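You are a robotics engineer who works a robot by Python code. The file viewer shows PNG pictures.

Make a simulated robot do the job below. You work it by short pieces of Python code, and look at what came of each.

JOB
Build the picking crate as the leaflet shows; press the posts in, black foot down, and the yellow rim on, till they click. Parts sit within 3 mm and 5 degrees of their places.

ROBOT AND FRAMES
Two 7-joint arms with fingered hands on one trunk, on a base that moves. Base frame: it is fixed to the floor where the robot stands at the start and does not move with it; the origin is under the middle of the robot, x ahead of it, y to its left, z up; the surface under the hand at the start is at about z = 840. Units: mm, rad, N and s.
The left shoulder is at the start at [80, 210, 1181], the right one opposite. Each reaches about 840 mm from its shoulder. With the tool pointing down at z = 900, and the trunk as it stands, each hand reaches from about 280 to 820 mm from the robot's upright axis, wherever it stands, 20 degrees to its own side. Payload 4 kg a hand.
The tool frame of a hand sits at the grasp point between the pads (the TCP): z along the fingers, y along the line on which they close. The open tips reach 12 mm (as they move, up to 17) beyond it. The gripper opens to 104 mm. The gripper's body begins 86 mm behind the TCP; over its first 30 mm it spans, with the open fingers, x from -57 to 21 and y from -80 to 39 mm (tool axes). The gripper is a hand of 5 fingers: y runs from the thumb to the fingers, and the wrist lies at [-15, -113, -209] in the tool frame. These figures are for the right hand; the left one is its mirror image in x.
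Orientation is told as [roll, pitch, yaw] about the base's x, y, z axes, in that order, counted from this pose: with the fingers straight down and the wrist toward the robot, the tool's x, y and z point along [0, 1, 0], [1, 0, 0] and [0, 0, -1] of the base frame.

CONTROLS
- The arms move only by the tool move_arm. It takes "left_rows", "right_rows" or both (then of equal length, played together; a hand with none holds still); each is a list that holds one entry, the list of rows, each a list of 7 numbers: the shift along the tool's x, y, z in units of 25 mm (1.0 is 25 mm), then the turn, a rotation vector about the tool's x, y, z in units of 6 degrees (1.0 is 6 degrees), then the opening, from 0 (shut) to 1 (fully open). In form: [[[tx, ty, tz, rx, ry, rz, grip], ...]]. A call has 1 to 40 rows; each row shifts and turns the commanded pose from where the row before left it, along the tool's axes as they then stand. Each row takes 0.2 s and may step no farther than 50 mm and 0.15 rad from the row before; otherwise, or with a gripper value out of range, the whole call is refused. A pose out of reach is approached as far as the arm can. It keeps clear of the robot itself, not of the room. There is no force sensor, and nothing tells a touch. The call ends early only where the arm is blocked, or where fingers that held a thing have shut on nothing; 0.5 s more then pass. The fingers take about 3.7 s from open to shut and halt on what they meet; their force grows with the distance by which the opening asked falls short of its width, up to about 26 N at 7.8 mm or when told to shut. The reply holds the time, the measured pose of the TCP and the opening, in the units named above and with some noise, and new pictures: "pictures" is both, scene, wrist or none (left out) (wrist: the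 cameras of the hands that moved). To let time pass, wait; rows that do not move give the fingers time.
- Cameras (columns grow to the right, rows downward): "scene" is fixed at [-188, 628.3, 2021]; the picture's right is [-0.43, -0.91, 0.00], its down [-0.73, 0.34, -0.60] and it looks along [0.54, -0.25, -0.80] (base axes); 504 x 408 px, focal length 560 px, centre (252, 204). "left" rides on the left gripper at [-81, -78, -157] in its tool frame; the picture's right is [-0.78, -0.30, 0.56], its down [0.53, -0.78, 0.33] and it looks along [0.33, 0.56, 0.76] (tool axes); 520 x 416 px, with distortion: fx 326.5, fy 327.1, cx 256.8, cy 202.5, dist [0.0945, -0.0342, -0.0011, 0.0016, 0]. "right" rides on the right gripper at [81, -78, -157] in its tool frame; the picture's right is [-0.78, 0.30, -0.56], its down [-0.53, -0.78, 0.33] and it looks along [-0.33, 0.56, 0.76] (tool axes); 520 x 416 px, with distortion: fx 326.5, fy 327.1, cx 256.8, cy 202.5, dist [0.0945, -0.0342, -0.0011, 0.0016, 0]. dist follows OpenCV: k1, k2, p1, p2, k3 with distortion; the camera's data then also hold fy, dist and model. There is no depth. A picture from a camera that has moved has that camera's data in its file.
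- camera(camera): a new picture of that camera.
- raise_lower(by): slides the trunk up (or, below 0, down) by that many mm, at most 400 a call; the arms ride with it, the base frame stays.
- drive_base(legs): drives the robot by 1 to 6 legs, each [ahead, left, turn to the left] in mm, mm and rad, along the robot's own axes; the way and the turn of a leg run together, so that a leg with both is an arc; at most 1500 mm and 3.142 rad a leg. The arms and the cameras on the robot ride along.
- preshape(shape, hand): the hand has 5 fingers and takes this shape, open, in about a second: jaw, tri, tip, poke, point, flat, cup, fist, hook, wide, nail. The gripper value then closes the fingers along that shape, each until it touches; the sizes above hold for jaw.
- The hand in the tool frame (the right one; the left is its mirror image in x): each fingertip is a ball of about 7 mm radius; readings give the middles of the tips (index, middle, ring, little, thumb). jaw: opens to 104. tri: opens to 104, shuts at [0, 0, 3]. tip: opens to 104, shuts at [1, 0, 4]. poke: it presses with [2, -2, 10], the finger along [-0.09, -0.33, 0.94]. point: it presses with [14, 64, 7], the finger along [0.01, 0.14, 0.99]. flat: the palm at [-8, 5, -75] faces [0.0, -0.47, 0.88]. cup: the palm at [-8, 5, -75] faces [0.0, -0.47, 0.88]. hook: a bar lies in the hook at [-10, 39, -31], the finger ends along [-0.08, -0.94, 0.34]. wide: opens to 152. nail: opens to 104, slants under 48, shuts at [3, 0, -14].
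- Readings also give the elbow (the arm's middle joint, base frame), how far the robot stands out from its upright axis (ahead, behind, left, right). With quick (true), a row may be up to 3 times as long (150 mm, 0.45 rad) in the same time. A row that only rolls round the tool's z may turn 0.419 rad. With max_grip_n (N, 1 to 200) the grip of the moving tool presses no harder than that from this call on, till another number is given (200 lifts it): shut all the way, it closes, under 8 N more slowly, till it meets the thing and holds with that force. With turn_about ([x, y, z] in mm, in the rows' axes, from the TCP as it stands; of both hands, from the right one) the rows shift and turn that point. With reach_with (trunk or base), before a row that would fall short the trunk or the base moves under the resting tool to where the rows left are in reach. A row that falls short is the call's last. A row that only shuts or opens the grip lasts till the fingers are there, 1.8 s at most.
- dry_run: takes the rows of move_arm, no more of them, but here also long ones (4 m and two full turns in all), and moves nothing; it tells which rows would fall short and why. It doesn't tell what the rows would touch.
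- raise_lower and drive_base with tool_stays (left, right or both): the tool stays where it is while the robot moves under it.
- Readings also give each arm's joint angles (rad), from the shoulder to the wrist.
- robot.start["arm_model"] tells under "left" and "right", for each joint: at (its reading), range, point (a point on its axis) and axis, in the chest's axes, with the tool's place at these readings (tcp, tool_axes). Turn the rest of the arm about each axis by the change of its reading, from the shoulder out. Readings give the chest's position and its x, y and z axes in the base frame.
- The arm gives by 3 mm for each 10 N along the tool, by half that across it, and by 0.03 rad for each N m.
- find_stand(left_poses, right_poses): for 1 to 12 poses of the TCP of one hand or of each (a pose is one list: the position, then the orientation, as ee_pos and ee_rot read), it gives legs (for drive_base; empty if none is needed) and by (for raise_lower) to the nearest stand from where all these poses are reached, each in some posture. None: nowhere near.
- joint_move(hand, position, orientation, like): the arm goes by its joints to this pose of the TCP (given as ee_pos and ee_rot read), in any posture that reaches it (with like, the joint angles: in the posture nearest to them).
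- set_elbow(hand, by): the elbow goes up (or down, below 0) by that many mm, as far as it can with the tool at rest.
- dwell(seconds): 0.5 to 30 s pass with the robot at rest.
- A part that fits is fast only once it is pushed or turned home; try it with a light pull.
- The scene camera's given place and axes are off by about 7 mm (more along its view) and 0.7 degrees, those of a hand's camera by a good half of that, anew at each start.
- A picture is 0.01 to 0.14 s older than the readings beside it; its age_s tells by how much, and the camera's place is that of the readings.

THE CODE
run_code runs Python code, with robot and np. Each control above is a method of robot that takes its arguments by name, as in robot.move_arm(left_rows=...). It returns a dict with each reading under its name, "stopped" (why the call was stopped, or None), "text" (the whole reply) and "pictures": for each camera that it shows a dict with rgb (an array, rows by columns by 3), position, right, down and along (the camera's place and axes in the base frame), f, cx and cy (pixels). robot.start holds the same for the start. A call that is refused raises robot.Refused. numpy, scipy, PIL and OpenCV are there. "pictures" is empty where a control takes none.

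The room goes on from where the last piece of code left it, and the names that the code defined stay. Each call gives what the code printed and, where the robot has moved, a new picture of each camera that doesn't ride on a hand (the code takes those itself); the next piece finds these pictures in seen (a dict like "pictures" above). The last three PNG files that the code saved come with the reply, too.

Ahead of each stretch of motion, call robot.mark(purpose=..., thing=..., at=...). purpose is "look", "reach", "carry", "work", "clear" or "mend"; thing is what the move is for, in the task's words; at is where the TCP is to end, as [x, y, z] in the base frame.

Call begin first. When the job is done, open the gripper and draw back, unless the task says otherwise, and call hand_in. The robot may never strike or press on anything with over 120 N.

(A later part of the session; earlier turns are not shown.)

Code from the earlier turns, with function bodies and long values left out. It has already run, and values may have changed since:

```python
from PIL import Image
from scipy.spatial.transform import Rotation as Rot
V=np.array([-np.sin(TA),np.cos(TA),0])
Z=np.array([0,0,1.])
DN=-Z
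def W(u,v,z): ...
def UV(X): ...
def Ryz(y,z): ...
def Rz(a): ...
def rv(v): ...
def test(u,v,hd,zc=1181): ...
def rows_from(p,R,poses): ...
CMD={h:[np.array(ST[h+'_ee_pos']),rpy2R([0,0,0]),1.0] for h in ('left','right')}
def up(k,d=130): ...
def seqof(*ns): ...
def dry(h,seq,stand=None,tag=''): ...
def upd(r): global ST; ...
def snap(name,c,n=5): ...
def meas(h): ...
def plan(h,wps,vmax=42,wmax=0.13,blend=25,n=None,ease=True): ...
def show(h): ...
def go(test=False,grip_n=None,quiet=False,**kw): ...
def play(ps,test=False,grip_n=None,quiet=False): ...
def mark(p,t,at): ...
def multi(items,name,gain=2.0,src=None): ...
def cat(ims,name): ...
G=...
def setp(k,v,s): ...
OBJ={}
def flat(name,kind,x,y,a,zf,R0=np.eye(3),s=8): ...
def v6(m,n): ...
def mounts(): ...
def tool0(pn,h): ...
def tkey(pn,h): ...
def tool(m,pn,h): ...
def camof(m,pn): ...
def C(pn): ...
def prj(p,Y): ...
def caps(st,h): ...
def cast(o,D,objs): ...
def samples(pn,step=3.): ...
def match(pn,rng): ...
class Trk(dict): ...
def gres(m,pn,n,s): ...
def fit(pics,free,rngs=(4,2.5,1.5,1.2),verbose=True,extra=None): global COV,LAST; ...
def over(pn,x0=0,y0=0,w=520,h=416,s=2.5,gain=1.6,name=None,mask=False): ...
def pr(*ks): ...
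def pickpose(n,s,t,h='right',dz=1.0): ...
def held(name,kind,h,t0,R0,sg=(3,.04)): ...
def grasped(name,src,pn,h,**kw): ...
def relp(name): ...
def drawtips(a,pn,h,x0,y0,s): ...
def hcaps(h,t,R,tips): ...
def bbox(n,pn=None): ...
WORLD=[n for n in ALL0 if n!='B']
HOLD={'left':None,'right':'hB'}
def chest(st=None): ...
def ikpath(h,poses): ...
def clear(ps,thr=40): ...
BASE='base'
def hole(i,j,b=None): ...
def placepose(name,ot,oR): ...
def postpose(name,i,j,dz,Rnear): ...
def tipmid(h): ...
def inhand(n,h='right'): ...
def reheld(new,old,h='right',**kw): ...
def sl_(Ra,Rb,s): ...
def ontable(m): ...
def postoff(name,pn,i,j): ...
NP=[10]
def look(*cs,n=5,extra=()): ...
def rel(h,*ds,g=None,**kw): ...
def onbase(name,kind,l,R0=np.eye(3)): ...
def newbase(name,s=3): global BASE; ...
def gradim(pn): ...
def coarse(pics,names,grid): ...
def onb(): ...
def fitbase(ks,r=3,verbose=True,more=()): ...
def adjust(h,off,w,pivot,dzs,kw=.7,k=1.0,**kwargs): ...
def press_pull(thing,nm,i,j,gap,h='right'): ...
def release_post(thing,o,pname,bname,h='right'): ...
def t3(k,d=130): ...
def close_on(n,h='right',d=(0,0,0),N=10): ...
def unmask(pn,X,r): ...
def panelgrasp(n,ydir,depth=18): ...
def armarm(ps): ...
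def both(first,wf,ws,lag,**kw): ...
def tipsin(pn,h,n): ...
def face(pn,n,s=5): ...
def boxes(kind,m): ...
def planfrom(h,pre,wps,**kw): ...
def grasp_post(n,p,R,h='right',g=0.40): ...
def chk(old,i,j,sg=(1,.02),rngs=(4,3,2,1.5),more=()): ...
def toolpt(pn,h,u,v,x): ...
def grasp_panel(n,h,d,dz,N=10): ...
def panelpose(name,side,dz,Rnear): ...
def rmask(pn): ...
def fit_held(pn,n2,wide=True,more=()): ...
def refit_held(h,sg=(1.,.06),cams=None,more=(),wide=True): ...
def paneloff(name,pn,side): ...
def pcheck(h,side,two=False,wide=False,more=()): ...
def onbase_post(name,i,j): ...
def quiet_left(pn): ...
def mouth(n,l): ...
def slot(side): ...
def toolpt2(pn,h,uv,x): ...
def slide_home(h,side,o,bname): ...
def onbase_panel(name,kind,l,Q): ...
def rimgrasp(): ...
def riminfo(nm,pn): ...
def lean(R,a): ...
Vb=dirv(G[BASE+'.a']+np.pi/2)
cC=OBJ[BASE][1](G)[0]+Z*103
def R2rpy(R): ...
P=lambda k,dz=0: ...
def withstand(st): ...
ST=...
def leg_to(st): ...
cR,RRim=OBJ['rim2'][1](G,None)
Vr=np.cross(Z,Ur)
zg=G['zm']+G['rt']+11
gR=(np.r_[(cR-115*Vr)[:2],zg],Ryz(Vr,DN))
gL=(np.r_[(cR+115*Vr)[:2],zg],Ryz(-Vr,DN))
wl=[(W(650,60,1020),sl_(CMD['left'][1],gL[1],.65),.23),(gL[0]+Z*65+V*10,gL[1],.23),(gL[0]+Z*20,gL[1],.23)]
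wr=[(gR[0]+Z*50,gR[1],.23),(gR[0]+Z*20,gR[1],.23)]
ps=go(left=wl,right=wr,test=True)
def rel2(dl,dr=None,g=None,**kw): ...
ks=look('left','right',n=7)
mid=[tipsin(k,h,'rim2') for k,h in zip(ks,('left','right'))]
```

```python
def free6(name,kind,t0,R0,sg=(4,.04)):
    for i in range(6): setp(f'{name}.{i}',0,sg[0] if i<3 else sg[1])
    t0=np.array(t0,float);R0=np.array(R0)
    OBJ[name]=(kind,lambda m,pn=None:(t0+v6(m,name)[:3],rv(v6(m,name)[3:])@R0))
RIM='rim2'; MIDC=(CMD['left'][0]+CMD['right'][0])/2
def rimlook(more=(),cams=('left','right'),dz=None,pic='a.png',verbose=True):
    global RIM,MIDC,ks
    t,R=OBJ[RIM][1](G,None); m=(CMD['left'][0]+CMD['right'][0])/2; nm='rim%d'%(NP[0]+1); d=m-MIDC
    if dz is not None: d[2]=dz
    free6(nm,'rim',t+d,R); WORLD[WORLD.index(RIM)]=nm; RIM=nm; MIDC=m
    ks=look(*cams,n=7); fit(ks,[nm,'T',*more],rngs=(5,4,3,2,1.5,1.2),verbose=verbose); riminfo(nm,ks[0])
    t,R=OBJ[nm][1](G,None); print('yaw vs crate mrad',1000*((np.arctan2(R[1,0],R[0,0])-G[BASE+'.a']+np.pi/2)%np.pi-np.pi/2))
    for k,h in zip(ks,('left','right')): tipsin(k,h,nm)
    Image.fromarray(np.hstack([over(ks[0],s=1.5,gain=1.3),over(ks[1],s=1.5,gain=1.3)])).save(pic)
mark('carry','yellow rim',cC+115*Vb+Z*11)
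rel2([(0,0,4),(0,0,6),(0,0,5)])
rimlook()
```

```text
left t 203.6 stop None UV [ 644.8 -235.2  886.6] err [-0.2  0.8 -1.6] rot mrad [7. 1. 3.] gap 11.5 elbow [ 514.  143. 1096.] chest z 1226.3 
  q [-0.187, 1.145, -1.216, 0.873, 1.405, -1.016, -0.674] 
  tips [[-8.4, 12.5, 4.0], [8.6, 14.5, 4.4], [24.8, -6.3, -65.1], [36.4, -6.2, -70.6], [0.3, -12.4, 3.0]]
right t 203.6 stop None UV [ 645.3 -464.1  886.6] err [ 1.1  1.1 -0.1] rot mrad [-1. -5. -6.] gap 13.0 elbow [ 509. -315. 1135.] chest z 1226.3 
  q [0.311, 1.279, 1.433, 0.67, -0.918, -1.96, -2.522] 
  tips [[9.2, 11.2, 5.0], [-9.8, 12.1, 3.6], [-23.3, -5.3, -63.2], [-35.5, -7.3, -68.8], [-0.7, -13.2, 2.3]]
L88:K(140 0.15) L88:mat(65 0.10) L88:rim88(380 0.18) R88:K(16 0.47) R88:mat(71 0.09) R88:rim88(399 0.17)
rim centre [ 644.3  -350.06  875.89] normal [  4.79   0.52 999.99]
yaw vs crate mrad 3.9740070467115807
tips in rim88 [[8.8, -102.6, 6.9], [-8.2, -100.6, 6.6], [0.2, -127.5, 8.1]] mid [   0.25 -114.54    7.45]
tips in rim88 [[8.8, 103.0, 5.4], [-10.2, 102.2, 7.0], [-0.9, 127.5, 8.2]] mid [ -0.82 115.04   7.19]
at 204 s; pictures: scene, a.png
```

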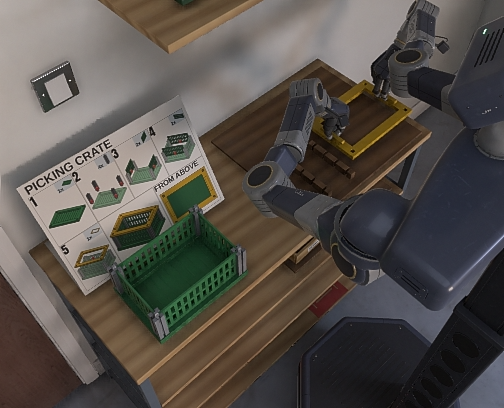

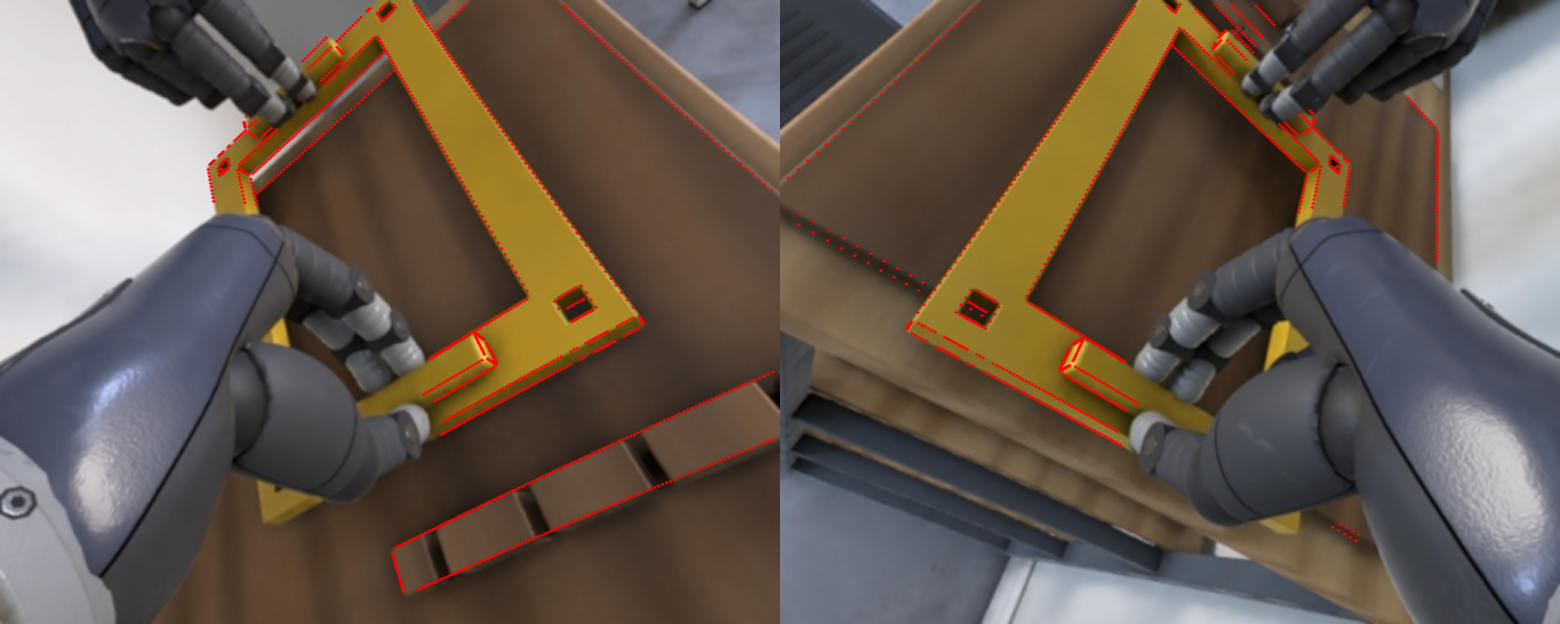

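```python
def rimplan(wps,**kw):
    # wps: rim-centre positions (and optional world rotation increments); both hands follow rigidly
    t,R=OBJ[RIM][1](G,None); CMD['o']=[t,np.eye(3),0]
    try: s=plan('o',wps,**kw)
    finally: del CMD['o']
    return {h:[(p+Q@(CMD[h][0]-t),Q@CMD[h][1],CMD[h][2]) for p,Q,_ in s] for h in('left','right')}
cC=np.array([G[BASE+'.x'],G[BASE+'.y'],G['zb']+91+G['rt']]); print(UV(cC))
Qy=Rz(-.004)
psAll=rimplan([(W(644,-348,915),),(W(615,-150,965),),(W(598,30,992),Qy),(cC+Z*32-V*20,),(cC+Z*22,)],vmax=24,blend=15)
play(psAll,test=True)
WORLD.remove(RIM); grasped('hrim',RIM,ks[1],'right'); HOLD['right']='hrim'
clear(psAll,45); HOLD['right']=None; WORLD.append(RIM); armarm(psAll)
for h in psAll:
    for i,(k,a) in enumerate(zip(psAll[h],ikpath(h,psAll[h]))):
        if i%3==0 or i==len(psAll[h])-1: print(h,i,UV(k[0]).round(),a[0].round(2),UV(a[2]).round())
```

```text
[596.25 344.53 960.45]
33 rows: every row is in reach
left clearance {'table': (40.7, 'fing1', 0.3), 'K': (31.4, 'thumb', 0.3), 'mat': (31.7, 'fing1', 0.3), 'wL': (37.0, 'thumb', 33.0)} 
  end q [ 1.16  1.34 -1.09  0.76  1.68 -1.98 -1.88] elbow [ 343.  453. 1150.]
right clearance {'table': (38.6, 'fing0', 0.3), 'table*': (27.6, 'held', 0.3), 'K*': (32.3, 'held', 0.7), 'mat': (29.6, 'fing0', 0.3), 'mat*': (18.5, 'held', 0.3), 'pFR*': (12.8, 'held', 33.0), 'pNR*': (14.4, 'held', 33.0), 'wR*': (26.3, 'held', 33.0), 'wF*': (25.0, 'held', 33.0), 'wN*': (27.3, 'held', 33.0), 'pFL*': (12.7, 'held', 33.0), 'pNL*': (13.8, 'held', 33.0), 'wL*': (25.9, 'held', 32.7), 'wR': (34.6, 'fing0', 33.0)} 
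  end q [-1.22  1.61  1.76  0.92 -1.07 -1.29 -1.4 ] elbow [ 319.   48. 1241.]
arm-arm (np.float64(89.0), 6, 'cam', 'elbow')
left 0 [ 645. -235.  900.] [-0.21  1.17 -1.19  0.82  1.43 -1.03 -0.71] [ 508.  137. 1104.]
left 3 [ 639. -196.  937.] [-0.05  1.18 -1.21  1.04  1.42 -1.12 -0.62] [ 514.  181. 1108.]
left 6 [ 629. -127.  954.] [ 0.18  1.15 -1.22  1.28  1.42 -1.21 -0.6 ] [ 503.  243. 1099.]
left 9 [619. -59. 971.] [ 0.39  1.13 -1.22  1.46  1.46 -1.31 -0.63] [ 481.  297. 1093.]
left 12 [612.  10. 984.] [ 0.6   1.11 -1.21  1.57  1.52 -1.41 -0.71] [ 450.  343. 1089.]
left 15 [605.  80. 995.] [ 0.79  1.11 -1.18  1.62  1.59 -1.51 -0.83] [ 416.  379. 1087.]
left 18 [ 599.  150. 1004.] [ 0.95  1.11 -1.15  1.61  1.66 -1.63 -0.96] [ 382.  406. 1088.]
left 21 [ 599.  221. 1004.] [ 1.07  1.13 -1.12  1.52  1.7  -1.73 -1.14] [ 355.  424. 1092.]
left 24 [ 598.  292. 1005.] [ 1.15  1.17 -1.09  1.37  1.73 -1.82 -1.32] [ 337.  437. 1102.]
left 27 [ 598.  363. 1005.] [ 1.19  1.23 -1.08  1.17  1.73 -1.9  -1.53] [ 330.  447. 1119.]
left 30 [ 597.  433. 1003.] [ 1.18  1.31 -1.08  0.89  1.7  -1.97 -1.77] [ 337.  453. 1143.]
left 32 [597. 459. 995.] [ 1.16  1.34 -1.09  0.76  1.68 -1.98 -1.88] [ 343.  453. 1150.]
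right 0 [ 644. -464.  898.] [ 0.34  1.3   1.43  0.61 -0.92 -1.96 -2.49] [ 506. -321. 1144.]
right 3 [ 638. -425.  935.] [ 0.15  1.35  1.47  0.88 -1.   -2.02 -2.54] [ 520. -269. 1159.]
right 6 [ 628. -357.  953.] [-0.1   1.44  1.62  1.17 -1.16 -2.02 -2.6 ] [ 524. -195. 1188.]
right 9 [ 618. -288.  970.] [-0.32  1.52  1.68  1.37 -1.22 -2.02 -2.59] [ 509. -130. 1213.]
right 12 [ 610. -219.  983.] [-0.54  1.56  1.69  1.52 -1.2  -1.99 -2.5 ] [ 479.  -72. 1226.]
right 15 [ 604. -149.  993.] [-0.75  1.61  1.69  1.6  -1.17 -1.93 -2.37] [ 439.  -24. 1240.]
right 18 [ 598.  -79. 1002.] [-0.94  1.65  1.7   1.62 -1.14 -1.84 -2.21] [ 395.   11. 1253.]
right 21 [ 597.   -8. 1003.] [-1.08  1.66  1.72  1.56 -1.1  -1.72 -2.04] [ 357.   32. 1258.]
right 24 [ 597.   63. 1003.] [-1.18  1.67  1.74  1.44 -1.07 -1.6  -1.86] [ 329.   44. 1259.]
right 27 [ 596.  134. 1003.] [-1.24  1.66  1.75  1.26 -1.06 -1.47 -1.67] [ 314.   49. 1256.]
right 30 [ 596.  204. 1002.] [-1.24  1.63  1.75  1.03 -1.07 -1.35 -1.47] [ 314.   50. 1248.]
right 32 [596. 229. 993.] [-1.22  1.61  1.75  0.92 -1.07 -1.29 -1.4 ] [ 319.   49. 1241.]
at 204 s; pictures: scene
```

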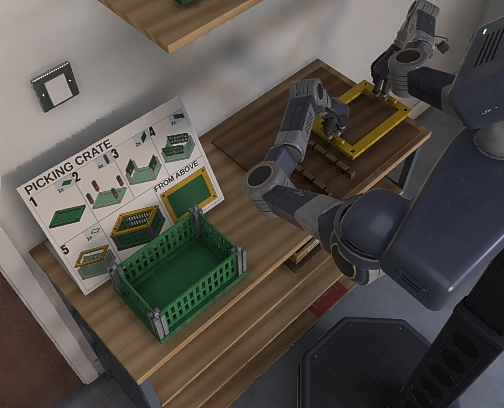

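```python
wA=[(W(646,-346,897),),(W(652,-250,906),),(W(645,-150,922),),(W(618,-30,968),Qy)]
wB=[(W(600,50,990),),(cC+Z*30-V*20,),(cC+Z*20,)]
psAll=rimplan(wA+wB,vmax=24,blend=15)
play(psAll,test=True)
WORLD.remove(RIM); HOLD['right']='hrim'
clear(psAll,60); HOLD['right']=None; WORLD.append(RIM); armarm(psAll)
for h in ['right']:
    for i,(k,a) in enumerate(zip(psAll[h],ikpath(h,psAll[h]))):
        if i%2==0 or i==len(psAll[h])-1: print(h,i,UV(k[0]).round(),a[0].round(2),UV(a[2]).round())
```

```text
33 rows: every row is in reach
left clearance {'table': (40.0, 'fing1', 0.3), 'K': (29.6, 'thumb', 2.7), 'mat': (30.9, 'fing1', 0.3), 'wR': (43.4, 'fing1', 22.7), 'pFR': (56.9, 'fing1', 22.3), 'wL': (35.1, 'thumb', 33.0), 'pFL': (55.1, 'fing1', 33.0), 'pNL': (56.2, 'fing0', 33.0)} 
  end q [ 1.16  1.34 -1.09  0.76  1.68 -1.97 -1.88] elbow [ 343.  453. 1149.]
right clearance {'table': (37.9, 'fing0', 0.3), 'table*': (26.8, 'held', 0.3), 'K*': (16.6, 'held', 2.7), 'mat': (28.8, 'fing0', 0.3), 'mat*': (17.8, 'held', 0.3), 'pFR*': (10.9, 'held', 33.0), 'pNR*': (12.5, 'held', 33.0), 'wR*': (24.6, 'held', 33.0), 'wF*': (23.2, 'held', 33.0), 'wN*': (25.5, 'held', 33.0), 'pFL*': (10.7, 'held', 33.0), 'pNL*': (11.8, 'held', 33.0), 'wL*': (24.1, 'held', 32.7), 'wR': (32.6, 'fing0', 33.0), 'pFR': (53.7, 'fing1', 33.0), 'pNR': (54.3, 'fing0', 33.0)} 
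  end q [-1.23  1.53  1.6   0.92 -0.93 -1.35 -1.36] elbow [ 317.   49. 1215.]
arm-arm (np.float64(105.0), 5, 'cam', 'elbow')
right 0 [ 645. -461.  896.] [ 0.33  1.3   1.43  0.61 -0.92 -1.95 -2.49] [ 506. -319. 1143.]
right 2 [ 648. -428.  911.] [ 0.2   1.3   1.44  0.78 -0.92 -2.   -2.49] [ 515. -281. 1145.]
right 4 [ 651. -382.  915.] [ 0.04  1.29  1.47  0.94 -0.91 -2.02 -2.49] [ 518. -234. 1143.]
right 6 [ 650. -336.  921.] [-0.12  1.3   1.51  1.08 -0.93 -2.02 -2.47] [ 515. -189. 1146.]
right 8 [ 647. -290.  929.] [-0.27  1.33  1.55  1.21 -0.94 -2.02 -2.45] [ 506. -147. 1154.]
right 10 [ 640. -246.  940.] [-0.41  1.35  1.57  1.32 -0.95 -2.02 -2.41] [ 492. -107. 1162.]
right 12 [ 631. -204.  956.] [-0.55  1.39  1.59  1.43 -0.97 -2.02 -2.37] [ 473.  -71. 1175.]
right 14 [ 621. -161.  973.] [-0.69  1.43  1.59  1.51 -0.97 -2.01 -2.3 ] [ 450.  -38. 1186.]
right 16 [ 611. -118.  986.] [-0.82  1.47  1.58  1.56 -0.97 -1.99 -2.22] [ 422.  -10. 1197.]
right 18 [602. -74. 998.] [-0.95  1.5   1.58  1.59 -0.97 -1.94 -2.12] [ 392.   14. 1207.]
right 20 [ 599.  -28. 1001.] [-1.05  1.52  1.58  1.57 -0.95 -1.87 -2.01] [ 365.   30. 1213.]
right 22 [ 598.   19. 1001.] [-1.13  1.53  1.59  1.51 -0.93 -1.78 -1.9 ] [ 343.   40. 1217.]
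right 24 [ 598.   65. 1001.] [-1.19  1.54  1.6   1.43 -0.92 -1.69 -1.79] [ 326.   46. 1219.]
right 26 [ 597.  112. 1001.] [-1.23  1.55  1.6   1.32 -0.91 -1.6  -1.67] [ 315.   50. 1220.]
right 28 [ 596.  159. 1001.] [-1.25  1.55  1.6   1.19 -0.92 -1.51 -1.55] [ 310.   52. 1221.]
right 30 [596. 205. 999.] [-1.24  1.54  1.6   1.02 -0.92 -1.42 -1.42] [ 312.   51. 1219.]
right 32 [596. 229. 991.] [-1.23  1.53  1.6   0.92 -0.92 -1.35 -1.36] [ 317.   49. 1214.]
at 204 s; pictures: scene
```

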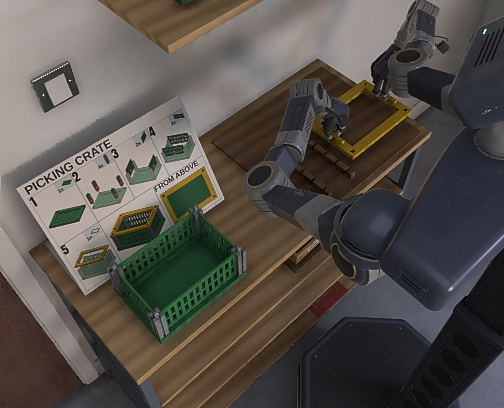

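```python
ps=rimplan([(W(646,-346,899),),(W(652,-250,908),),(W(644,-130,926),Qy)],vmax=21,blend=12)
play(ps)
rimlook()
```

```text
left t 207.6 stop None UV [644.8 -16.5 937.2] err [-0.4 -0.5 -1.1] rot mrad [ 5.  2. -1.] gap 12.0 elbow [ 467.  319. 1076.] chest z 1225.6 
  q [0.499, 1.073, -1.243, 1.419, 1.464, -1.316, -0.791] 
  tips [[-8.4, 12.5, 4.0], [8.9, 15.5, 3.2], [25.1, -3.2, -66.0], [36.4, -6.2, -70.6], [1.0, -11.6, 2.6]]
right t 207.6 stop None UV [ 645.2 -247.3  937.3] err [ 1.8 -2.1  0.5] rot mrad [-3. -5. -2.] gap 11.4 elbow [ 505. -105. 1221.] chest z 1225.6 
  q [-0.412, 1.539, 1.808, 1.351, -1.216, -1.857, -2.519] 
  tips [[9.2, 11.2, 5.0], [-9.2, 10.7, 2.8], [-25.0, -4.4, -65.1], [-37.2, -6.1, -70.2], [0.9, -13.9, 2.4]]
L89:K(175 0.22) L89:mat(144 0.14) L89:rim89(362 0.16) R89:K(183 0.26) R89:mat(77 0.12) R89:base9(9 0.06) R89:pFR(6 0.02) R89:rim89(381 0.16)
rim centre [ 644.43 -131.79  926.36] normal [ 12.19  -2.27 999.92]
yaw vs crate mrad -1.0269613418207868
tips in rim89 [[8.9, -102.7, 6.5], [-8.4, -99.7, 7.5], [-0.5, -126.8, 8.0]] mid [  -0.14 -113.98    7.51]
tips in rim89 [[8.7, 102.4, 5.7], [-9.7, 103.0, 8.2], [0.5, 127.5, 8.6]] mid [ -0.04 115.11   7.8 ]
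at 208 s; pictures: scene, a.png
```

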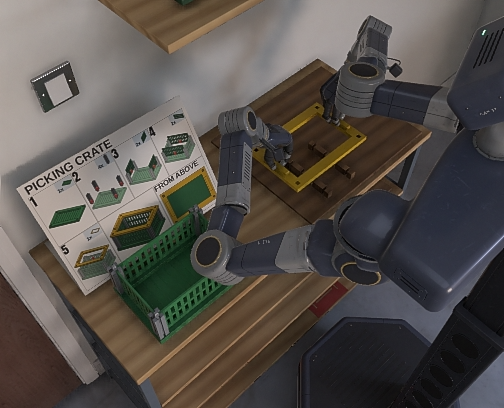

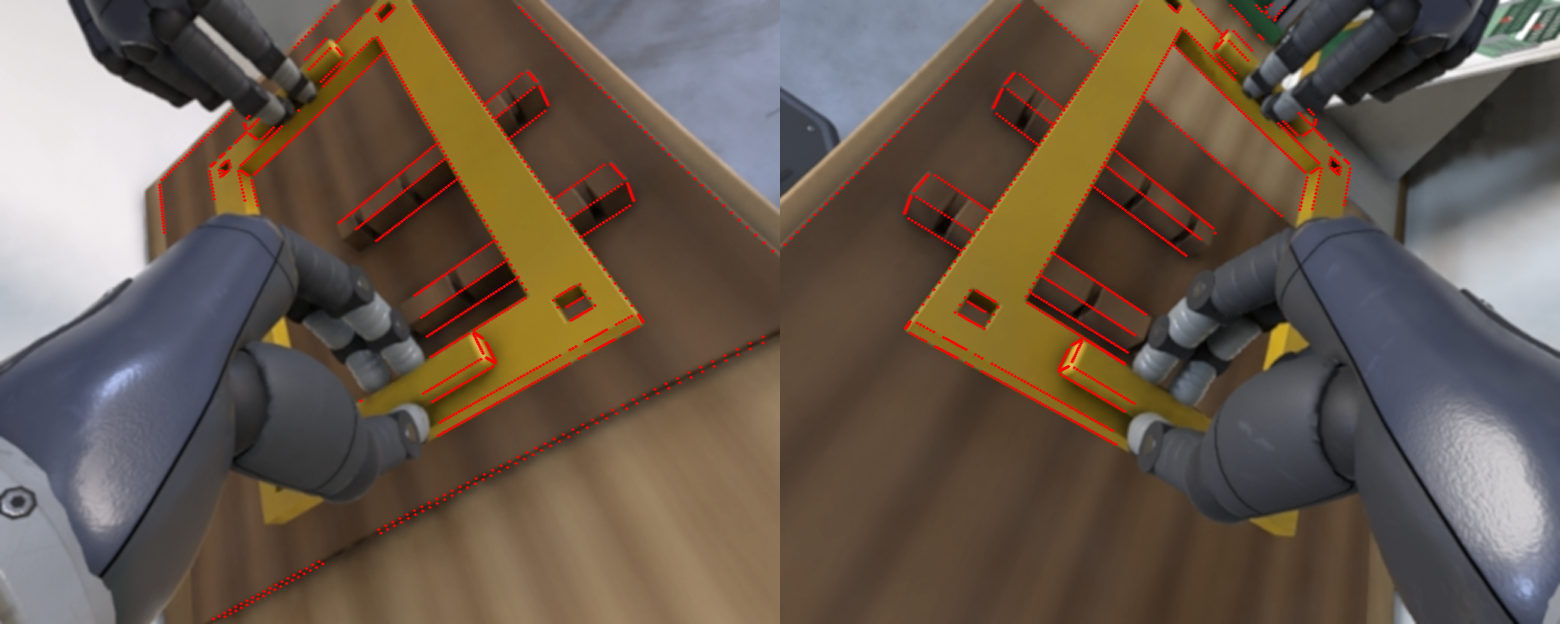

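```python
Q2=rv(-.009*V)
ps=rimplan([(W(618,-35,968),),(W(600,50,990),Q2),(cC+Z*30-V*20,),(cC+Z*20,)],vmax=24,blend=15)
WORLD.remove(RIM); HOLD['right']='hrim'
clear(ps,45); HOLD['right']=None; WORLD.append(RIM); armarm(ps)
play(ps)
newbase('base10')
rimlook(more=(BASE,),cams=('left','right','scene')); pr(BASE)
def pegoff():
    t,R=OBJ[RIM][1](G,None); out=[]
    for n in('pNL','pFL','pNR','pFR'):
        pt,pR=OBJ[n][1](G,ks[0]); B=boxes(OBJ[n][0],G); out.append((n,pt,pR))
        print(n,UV(pt).round(1),(UV(pR[:,2])*1000).round())
    print(B.round(1))
pegoff()
```

```text
left clearance {'wR': (43.3, 'fing0', 12.7), 'wL': (34.4, 'fing0', 23.0)} 
  end q [ 1.17  1.34 -1.09  0.76  1.68 -1.97 -1.89] elbow [ 341.  453. 1148.]
right clearance {'pFR*': (11.0, 'held', 23.0), 'pNR*': (11.2, 'held', 23.0), 'wR*': (23.9, 'held', 23.0), 'wF*': (23.5, 'held', 23.0), 'wN*': (24.6, 'held', 23.0), 'pFL*': (11.1, 'held', 23.0), 'pNL*': (11.2, 'held', 23.0), 'wL*': (24.6, 'held', 22.3), 'wR': (32.6, 'fing0', 23.0)} 
  end q [-1.22  1.64  1.83  0.92 -1.14 -1.25 -1.42] elbow [ 320.   47. 1253.]
arm-arm (np.float64(137.0), 23, 'fing1', 'fing1')
Traceback (most recent call last):
  File "code115", line 5, in <module>
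    play(ps)
    ~~~~^^^^
  File "code12", line 43, in play
    if 'every row' not in t: raise RuntimeError(t)
                             ^^^^^^^^^^^^^^^^^^^^^
RuntimeError: right hand would fall short: row 15 (row 15: the arm would meet the robot's body; short by 16.0 mm and 0.0 rad; the last pose is in reach with the trunk moved by 150.0 mm; with reach_with the robot looks for a place from which the rows are in reach)
left fingertips at the last pose, as now bent (base frame): [[415.0, 613.0, 989.0], [432.0, 615.0, 989.0], [440.0, 638.0, 1059.0], [451.0, 643.0, 1063.0], [415.0, 638.0, 990.0]]
right fingertips at the last pose, as now bent (base frame): [[481.0, 417.0, 987.0], [498.0, 423.0, 988.0], [517.0, 413.0, 1057.0], [529.0, 415.0, 1062.0], [496.0, 396.0, 988.0]]
at 208 s; pictures: scene
```

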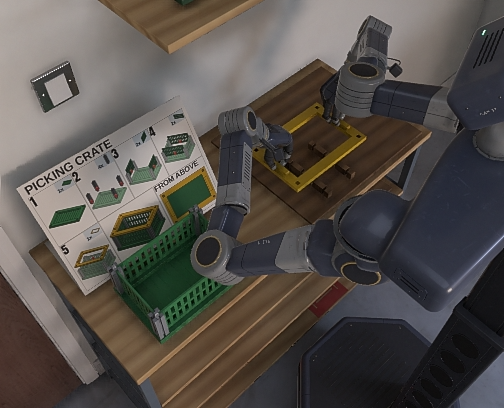

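```python
t,R=OBJ[RIM][1](G,None)
for by in (66,):
    ps=rimplan([(W(615,-20,992-by),),(W(600,60,991-by),Q2),(cC+Z*(30-by)-V*20,),(cC+Z*(20-by),),(cC+Z*(-15-by),)],vmax=24,blend=15)
    play(ps,test=True)
    for h in ps:
        a=ikpath(h,ps[h])[-1]; print(h,a[0].round(2),UV(a[2]).round())
print(ST['right_joint angles'])
```

```text
24 rows: every row is in reach
left [ 1.14  1.21 -1.2   0.65  1.63 -1.81 -2.05] [ 342.  440. 1113.]
right [-1.16  1.48  1.97  0.82 -1.09 -1.08 -1.52] [ 336.   42. 1206.]
[-0.412, 1.539, 1.808, 1.351, -1.216, -1.857, -2.519]
at 208 s; pictures: scene
```

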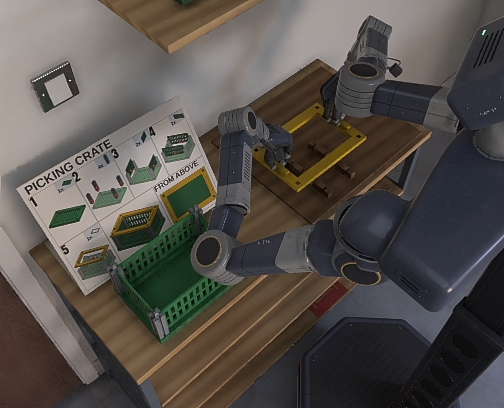

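```python
by=66
for d in [(0,0,20),(0,0,40),(-20,0,0),(-40,0,0),(0,20,0),(20,0,-10)]:
    D=W(*d)
    ps=rimplan([(W(615,-20,992-by)+D,),(W(600,60,991-by)+D,Q2),(cC+Z*(30-by)-V*20+D,),(cC+Z*(20-by)+D,),(cC+Z*(-15-by)+D,)],vmax=24,blend=15)
    print(d,end=' '); play(ps,test=True)
```

```text
(0, 0, 20) 24 rows: every row is in reach
(0, 0, 40) 24 rows: every row is in reach
(-20, 0, 0) 24 rows: every row is in reach
(-40, 0, 0) 24 rows: every row is in reach
(0, 20, 0) 24 rows: every row is in reach
(20, 0, -10) 24 rows: every row is in reach
at 208 s; pictures: scene
```

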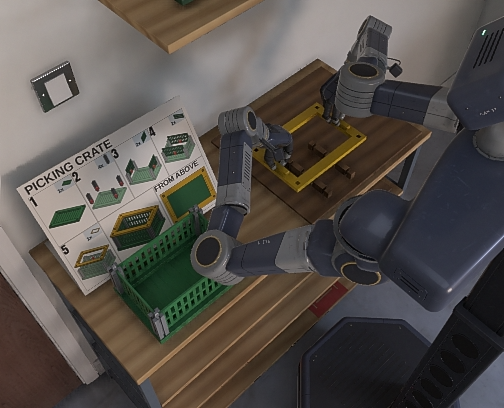

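```python
r=upd(robot.raise_lower(by=66))
for h in ('left','right'): CMD[h][0]=CMD[h][0]+Z*66; show(h)
rimlook(verbose=False)
t,R=OBJ[RIM][1](G,None); assert abs(t[2]-992)<5 and not r['stopped']
ps=rimplan([(W(615,-20,992),),(W(600,60,991),Q2),(cC+Z*30-V*20,),(cC+Z*21,)],vmax=24,blend=15)
play(ps)
newbase('base10')
rimlook(more=(BASE,),cams=('left','right','scene')); pr(BASE)
for n in('pNL','pFL','pNR','pFR'):
    pt,pR=OBJ[n][1](G,ks[0]); print(n,UV(pt).round(1),(UV(pR[:,2])*1000).round())
print(boxes(OBJ['pNL'][0],G).round(1))
```

```text
left t 208.9 stop None UV [ 645.1  -16.  1002.5] err [-0.1 -0.1 -1.8] rot mrad [ 5.  2. -1.] gap 12.0 elbow [ 468.  313. 1144.] chest z 1291.9 
  q [0.501, 1.077, -1.253, 1.417, 1.47, -1.307, -0.792] 
  tips [[-8.4, 12.5, 4.0], [8.9, 15.5, 3.2], [25.1, -3.2, -66.0], [36.4, -6.2, -70.6], [1.0, -11.6, 2.6]]
right t 208.9 stop None UV [ 644.7 -245.8 1002. ] err [ 1.2 -0.7 -0.8] rot mrad [-3. -5. -2.] gap 11.4 elbow [ 506. -110. 1288.] chest z 1291.9 
  q [-0.41, 1.543, 1.82, 1.351, -1.227, -1.847, -2.522] 
  tips [[9.2, 11.2, 5.0], [-9.2, 10.7, 2.8], [-25.0, -4.4, -65.1], [-37.2, -6.1, -70.2], [0.9, -13.9, 2.4]]
rim centre [ 644.84 -131.89  991.25] normal [ 14.17  -1.5  999.9 ]
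yaw vs crate mrad -2.2226717128028817
tips in rim90 [[8.9, -102.7, 6.7], [-8.4, -99.7, 7.7], [-0.5, -126.8, 8.3]] mid [  -0.11 -114.01    7.75]
tips in rim90 [[8.6, 102.4, 5.7], [-9.7, 102.9, 8.3], [0.4, 127.5, 8.6]] mid [ -0.06 115.03   7.79]
left t 214.4 stop None UV [598.1 459.9 995.9] err [ 1.6 -0.6  1.4] rot mrad [ 6.  2. -0.] gap 12.0 elbow [ 333.  448. 1189.] chest z 1292.2 
  q [1.208, 1.244, -1.176, 0.785, 1.653, -1.868, -1.953] 
  tips [[-8.0, 12.2, 3.5], [8.9, 15.5, 3.2], [25.1, -3.2, -66.0], [36.4, -6.2, -70.6], [-0.1, -11.4, 2.1]]
right t 214.4 stop None UV [598.5 230.5 992. ] err [ 3.8 -0.8 -1. ] rot mrad [ 2. -2. -3.] gap 10.7 elbow [ 323.   47. 1289.] chest z 1292.2 
  q [-1.225, 1.536, 1.888, 0.92, -1.061, -1.157, -1.501] 
  tips [[9.2, 11.2, 5.0], [-9.2, 10.7, 2.8], [-25.0, -4.4, -65.1], [-37.2, -6.1, -70.2], [0.1, -14.1, 2.4]]
L91:K(33 0.41) L91:mat(12 0.11) L91:base10(127 0.44) L91:pFL(62 0.17) L91:pFR(43 0.12) L91:pNL(110 0.17) L91:wL(395 0.13) L91:wR(267 0.11) L91:wF(3 0.35) L91:wN(13 0.46) L91:rim91(376 0.19) R91:base10(161 0.18) R91:pFL(64 0.12) R91:pFR(59 0.10) R91:pNR(97 0.18) R91:wL(278 0.10) R91:wR(434 0.15) R91:wF(11 0.46) R91:rim91(390 0.26) S91:K(5 0.09) S91:mat(26 0.07) S91:base10(23 0.23) S91:pFR(21 0.14) S91:pNR(3 0.07) S91:wR(79 0.24) S91:wF(117 0.20) S91:rim91(91 0.17)
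rim centre [598.26 344.83 982.65] normal [  0.75 -10.14 999.95]
yaw vs crate mrad 3.595719967827815
tips in rim91 [[9.2, -103.5, 7.7], [-7.7, -100.1, 8.1], [1.2, -127.0, 9.1]] mid [   0.98 -114.4     8.52]
tips in rim91 [[8.6, 102.6, 6.6], [-9.8, 103.2, 9.0], [-0.3, 127.9, 9.5]] mid [ -0.48 115.41   8.66]
base10.x=455.61(0.17), base10.y=516.90(0.13), base10.a=0.3154(0.0006)
pNL [522.7 460.  903.4] [  -1.   -0. 1000.]
pFL [672.5 458.7 903.3] [  -2.   -1. 1000.]
pNR [520.8 230.  903.1] [   3.    0. 1000.]
pFR [670.7 228.8 903.2] [   1.   -0. 1000.]
[[-12.  -12.  -45.5  -2.6  -2.6  45.5   0. ]
 [-12.    2.6 -45.5  -2.6  12.   45.5   0. ]
 [  2.6 -12.  -45.5  12.   -2.6  45.5   0. ]
 [  2.6   2.6 -45.5  12.   12.   45.5   0. ]
 [ -5.   -5.  -45.5   5.    5.   45.5   0. ]
 [ -7.   -7.  -58.5   7.    7.  -45.5   1. ]
 [ -4.5  -4.5  45.5   4.5   4.5  54.5   2. ]]
at 214 s; pictures: scene, a.png
```

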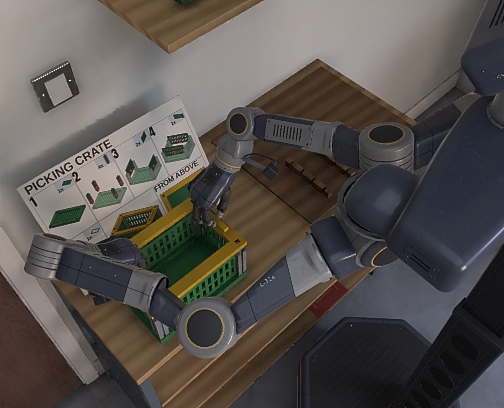

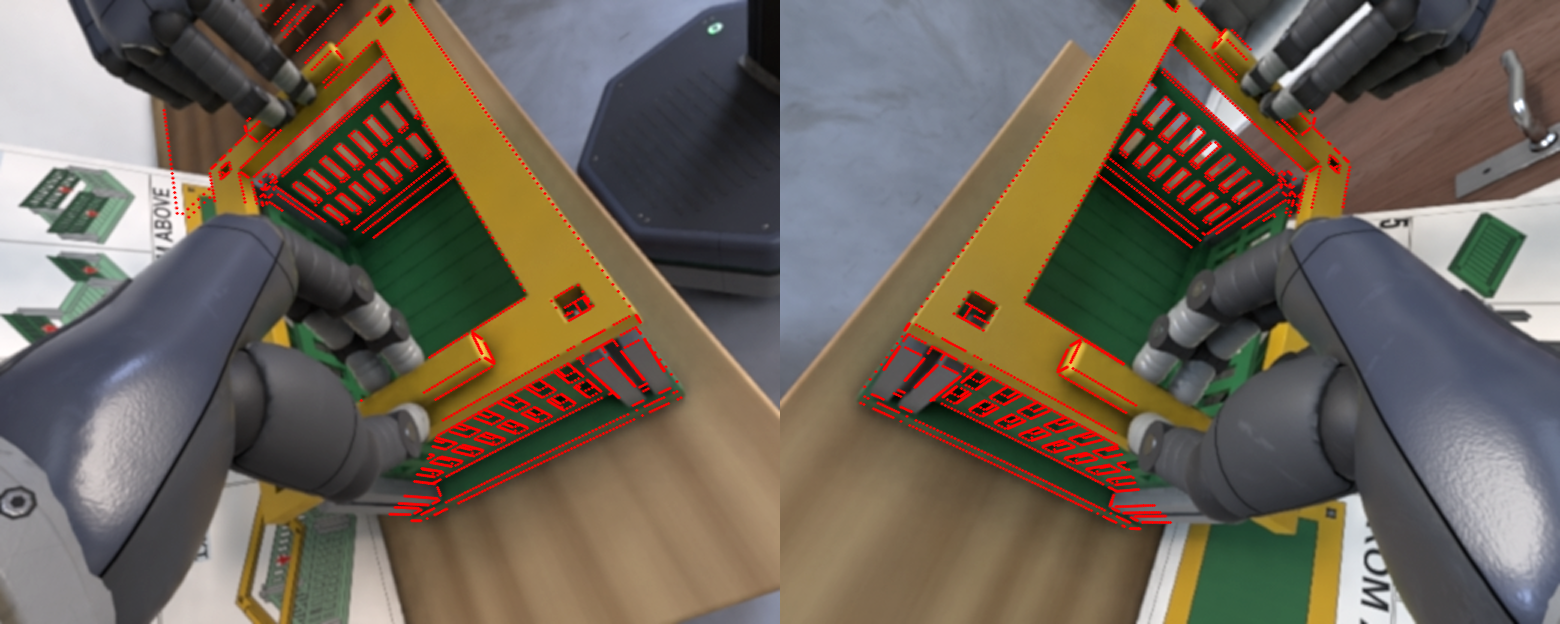

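```python
def pegoff():
    t,R=OBJ[RIM][1](G,None); Hs=np.array([t+R@np.array([75*i,115*j,-G['rt']]) for i in(-1,1) for j in(-1,1)]); A=[];B=[]
    for n in('pNL','pFL','pNR','pFR'):
        pt,pR=OBJ[n][1](G,ks[0]); s=pt+pR[:,2]*45.5; hh=Hs[np.linalg.norm(Hs-s,axis=1).argmin()]; A.append(hh);B.append(s); print(' ',n,'hole - shoulder',UV(hh-s).round(1))
    A=np.array(A);B=np.array(B); Q=Rot.align_vectors(B-B.mean(0),A-A.mean(0))[0].as_matrix(); return A.mean(0),B.mean(0),Q
def rimto(gaps,**kw):
    a,b,Q=pegoff(); ps={h:[(b+Z*g+Q@(CMD[h][0]-a),CMD[h][1],CMD[h][2]) for g in gaps] for h in('left','right')}; return play(ps,**kw)
rimto([15,10.5])
rimlook(verbose=False); pegoff()
```

```text
pNL hole - shoulder [ 1.3  0.4 23.1]
  pFL hole - shoulder [ 1.5  0.9 23.2]
  pNR hole - shoulder [ 1.6  0.4 21.2]
  pFR hole - shoulder [ 1.8  0.7 20.9]
left t 215.3 stop None UV [596.4 459.4 983.1] err [ 1.3 -0.7  1.3] rot mrad [ 5. -0. -1.] gap 12.0 elbow [ 336.  446. 1183.] chest z 1292.2 
  q [1.208, 1.223, -1.18, 0.775, 1.639, -1.852, -1.972] 
  tips [[-8.0, 12.2, 3.5], [8.9, 15.5, 3.2], [25.1, -3.2, -66.0], [36.4, -6.2, -70.6], [-0.1, -11.4, 2.1]]
right t 215.3 stop None UV [595.6 228.7 982.8] err [ 2.6 -2.2  0.4] rot mrad [ 2. -2. -3.] gap 10.8 elbow [ 325.   49. 1280.] chest z 1292.2 
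  q [-1.223, 1.515, 1.894, 0.913, -1.045, -1.143, -1.513] 
  tips [[9.2, 11.2, 5.0], [-9.2, 10.7, 2.8], [-25.0, -4.4, -65.1], [-37.2, -6.1, -70.2], [-0.2, -13.0, 2.3]]
rim centre [596.58 344.79 971.  ] normal [   0.69   -2.1  1000.  ]
yaw vs crate mrad 7.160916197036737
tips in rim92 [[8.9, -103.4, 7.5], [-7.9, -100.0, 7.9], [0.9, -126.9, 9.0]] mid [   0.68 -114.31    8.37]
tips in rim92 [[8.4, 103.0, 6.8], [-10.0, 103.7, 9.2], [-0.7, 127.3, 9.6]] mid [ -0.75 115.3    8.79]
  pNL hole - shoulder [-0.8  0.  10.6]
  pFL hole - shoulder [-0.6  1.  10.6]
  pNR hole - shoulder [ 0.3 -0.  10.4]
  pFR hole - shoulder [ 0.5  0.8 10.2]
at 215 s; pictures: scene, a.png
```

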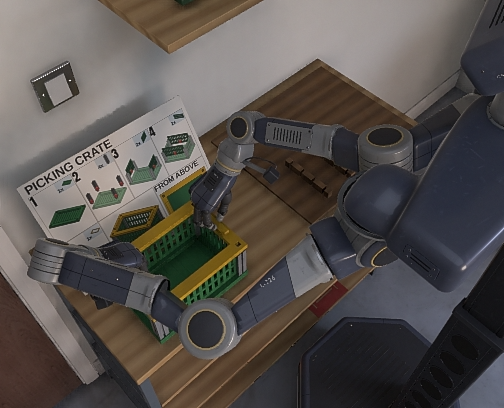

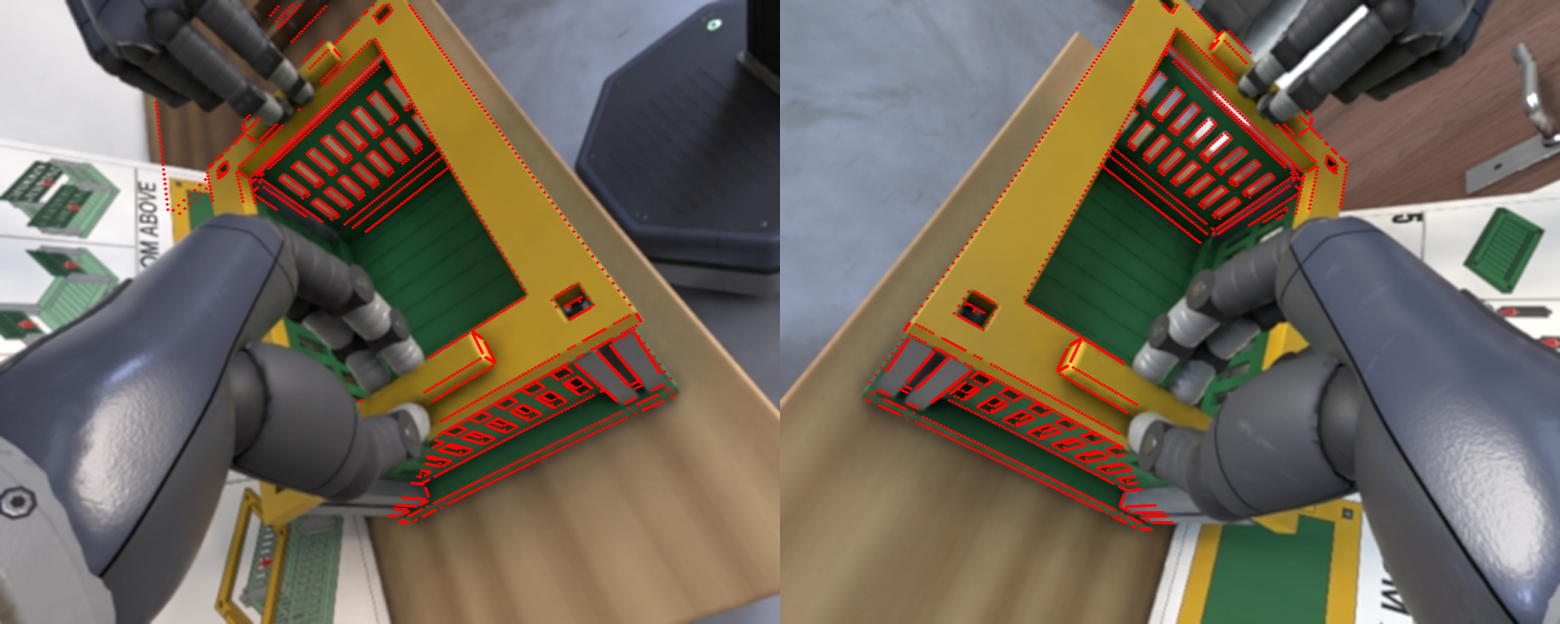

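```python
rimto([7,3.5,0])
rimlook(verbose=False); pegoff()
```

```text
pNL hole - shoulder [-0.8  0.  10.6]
  pFL hole - shoulder [-0.6  1.  10.6]
  pNR hole - shoulder [ 0.3 -0.  10.4]
  pFR hole - shoulder [ 0.5  0.8 10.2]
left t 216.2 stop None UV [596.5 459.6 972.8] err [ 0.7 -0.1  1.5] rot mrad [ 5. -2. -1.] gap 12.1 elbow [ 335.  444. 1180.] chest z 1292.3 
  q [1.201, 1.208, -1.183, 0.761, 1.627, -1.836, -1.99] 
  tips [[-7.5, 12.5, 4.3], [8.9, 15.5, 3.2], [25.1, -3.2, -66.0], [36.4, -6.2, -70.6], [-0.1, -11.4, 2.1]]
right t 216.2 stop None UV [595.8 230.  972.5] err [ 3.3 -0.5  0.4] rot mrad [ 2. -2. -3.] gap 10.8 elbow [ 330.   47. 1276.] chest z 1292.3 
  q [-1.22, 1.494, 1.897, 0.902, -1.03, -1.131, -1.52] 
  tips [[9.2, 11.2, 5.0], [-9.2, 10.7, 2.8], [-25.0, -4.4, -65.1], [-37.2, -6.1, -70.2], [1.0, -12.9, 3.1]]
rim centre [596.43 344.4  960.87] normal [  -1.     -1.06 1000.  ]
yaw vs crate mrad -0.7337826164484085
tips in rim93 [[8.5, -102.8, 6.4], [-7.9, -99.8, 7.6], [1.1, -126.7, 8.8]] mid [   0.71 -113.99    7.91]
tips in rim93 [[8.4, 103.1, 7.0], [-10.0, 103.6, 9.4], [0.2, 127.2, 8.9]] mid [ -0.29 115.29   8.55]
  pNL hole - shoulder [-0.   0.2  0.2]
  pFL hole - shoulder [0.2 0.  0.5]
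  pNR hole - shoulder [-0.7  0.2  0.3]
  pFR hole - shoulder [-0.5 -0.1  0.3]
at 216 s; pictures: scene, a.png
```

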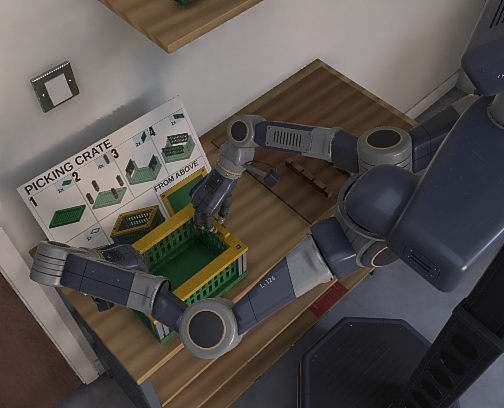

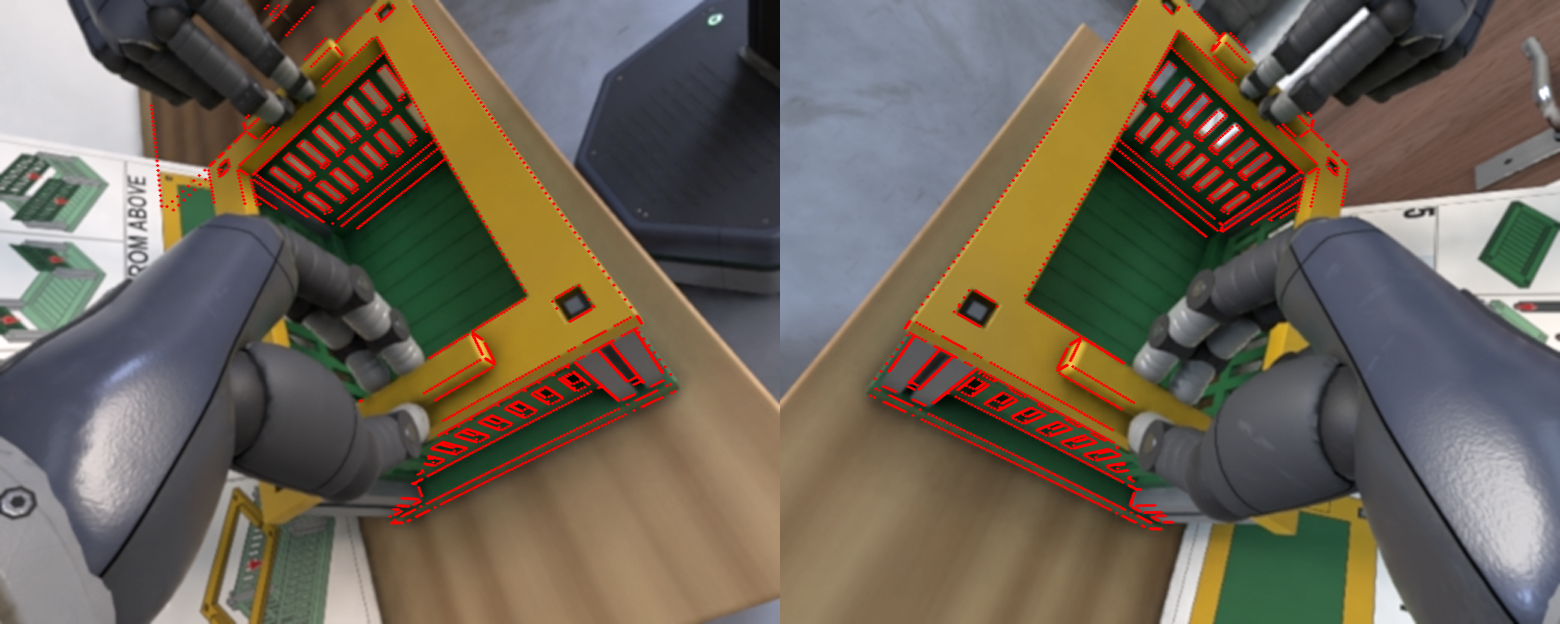

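```python
Z0={h:CMD[h][0].copy() for h in('left','right')}
mark('work','yellow rim',CMD['left'][0]-Z*8)
rel2([(0,0,-3),(0,0,-3),(0,0,-2),(0,0,0)])
rimlook(verbose=False,dz=0); pegoff()
```

```text
left t 217.5 stop None UV [596.3 459.1 972.5] err [ 0.5 -0.5  9.2] rot mrad [12. -2.  1.] gap 12.4 elbow [ 340.  444. 1178.] chest z 1291.9 
  q [1.19, 1.21, -1.182, 0.742, 1.62, -1.831, -2.002] 
  tips [[-7.5, 12.5, 4.3], [9.3, 13.8, 4.1], [25.1, -3.2, -66.0], [36.4, -6.2, -70.6], [-1.2, -12.9, 2.4]]
right t 217.5 stop None UV [596.1 230.4 972.3] err [ 3.6 -0.   8.2] rot mrad [-0. -6. -6.] gap 13.0 elbow [ 331.   44. 1274.] chest z 1291.9 
  q [-1.211, 1.485, 1.892, 0.878, -1.03, -1.122, -1.504] 
  tips [[8.4, 11.1, 4.1], [-8.4, 12.4, 3.2], [-24.4, -5.2, -65.2], [-37.2, -6.1, -70.2], [-0.5, -13.5, 2.4]]
rim centre [596.58 344.29 960.8 ] normal [   0.5    -1.11 1000.  ]
yaw vs crate mrad -1.925010103330127
tips in rim94 [[8.8, -102.5, 6.2], [-8.0, -101.3, 6.6], [2.6, -127.9, 8.5]] mid [   1.51 -114.91    7.44]
tips in rim94 [[7.9, 102.8, 7.2], [-8.9, 101.6, 8.4], [-0.9, 127.5, 9.1]] mid [ -0.69 114.83   8.43]
  pNL hole - shoulder [0.3 0.2 0.2]
  pFL hole - shoulder [ 0.5 -0.2  0.3]
  pNR hole - shoulder [-0.7  0.2  0.3]
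  pFR hole - shoulder [-0.5 -0.3  0.1]
at 217 s; pictures: scene, a.png
```

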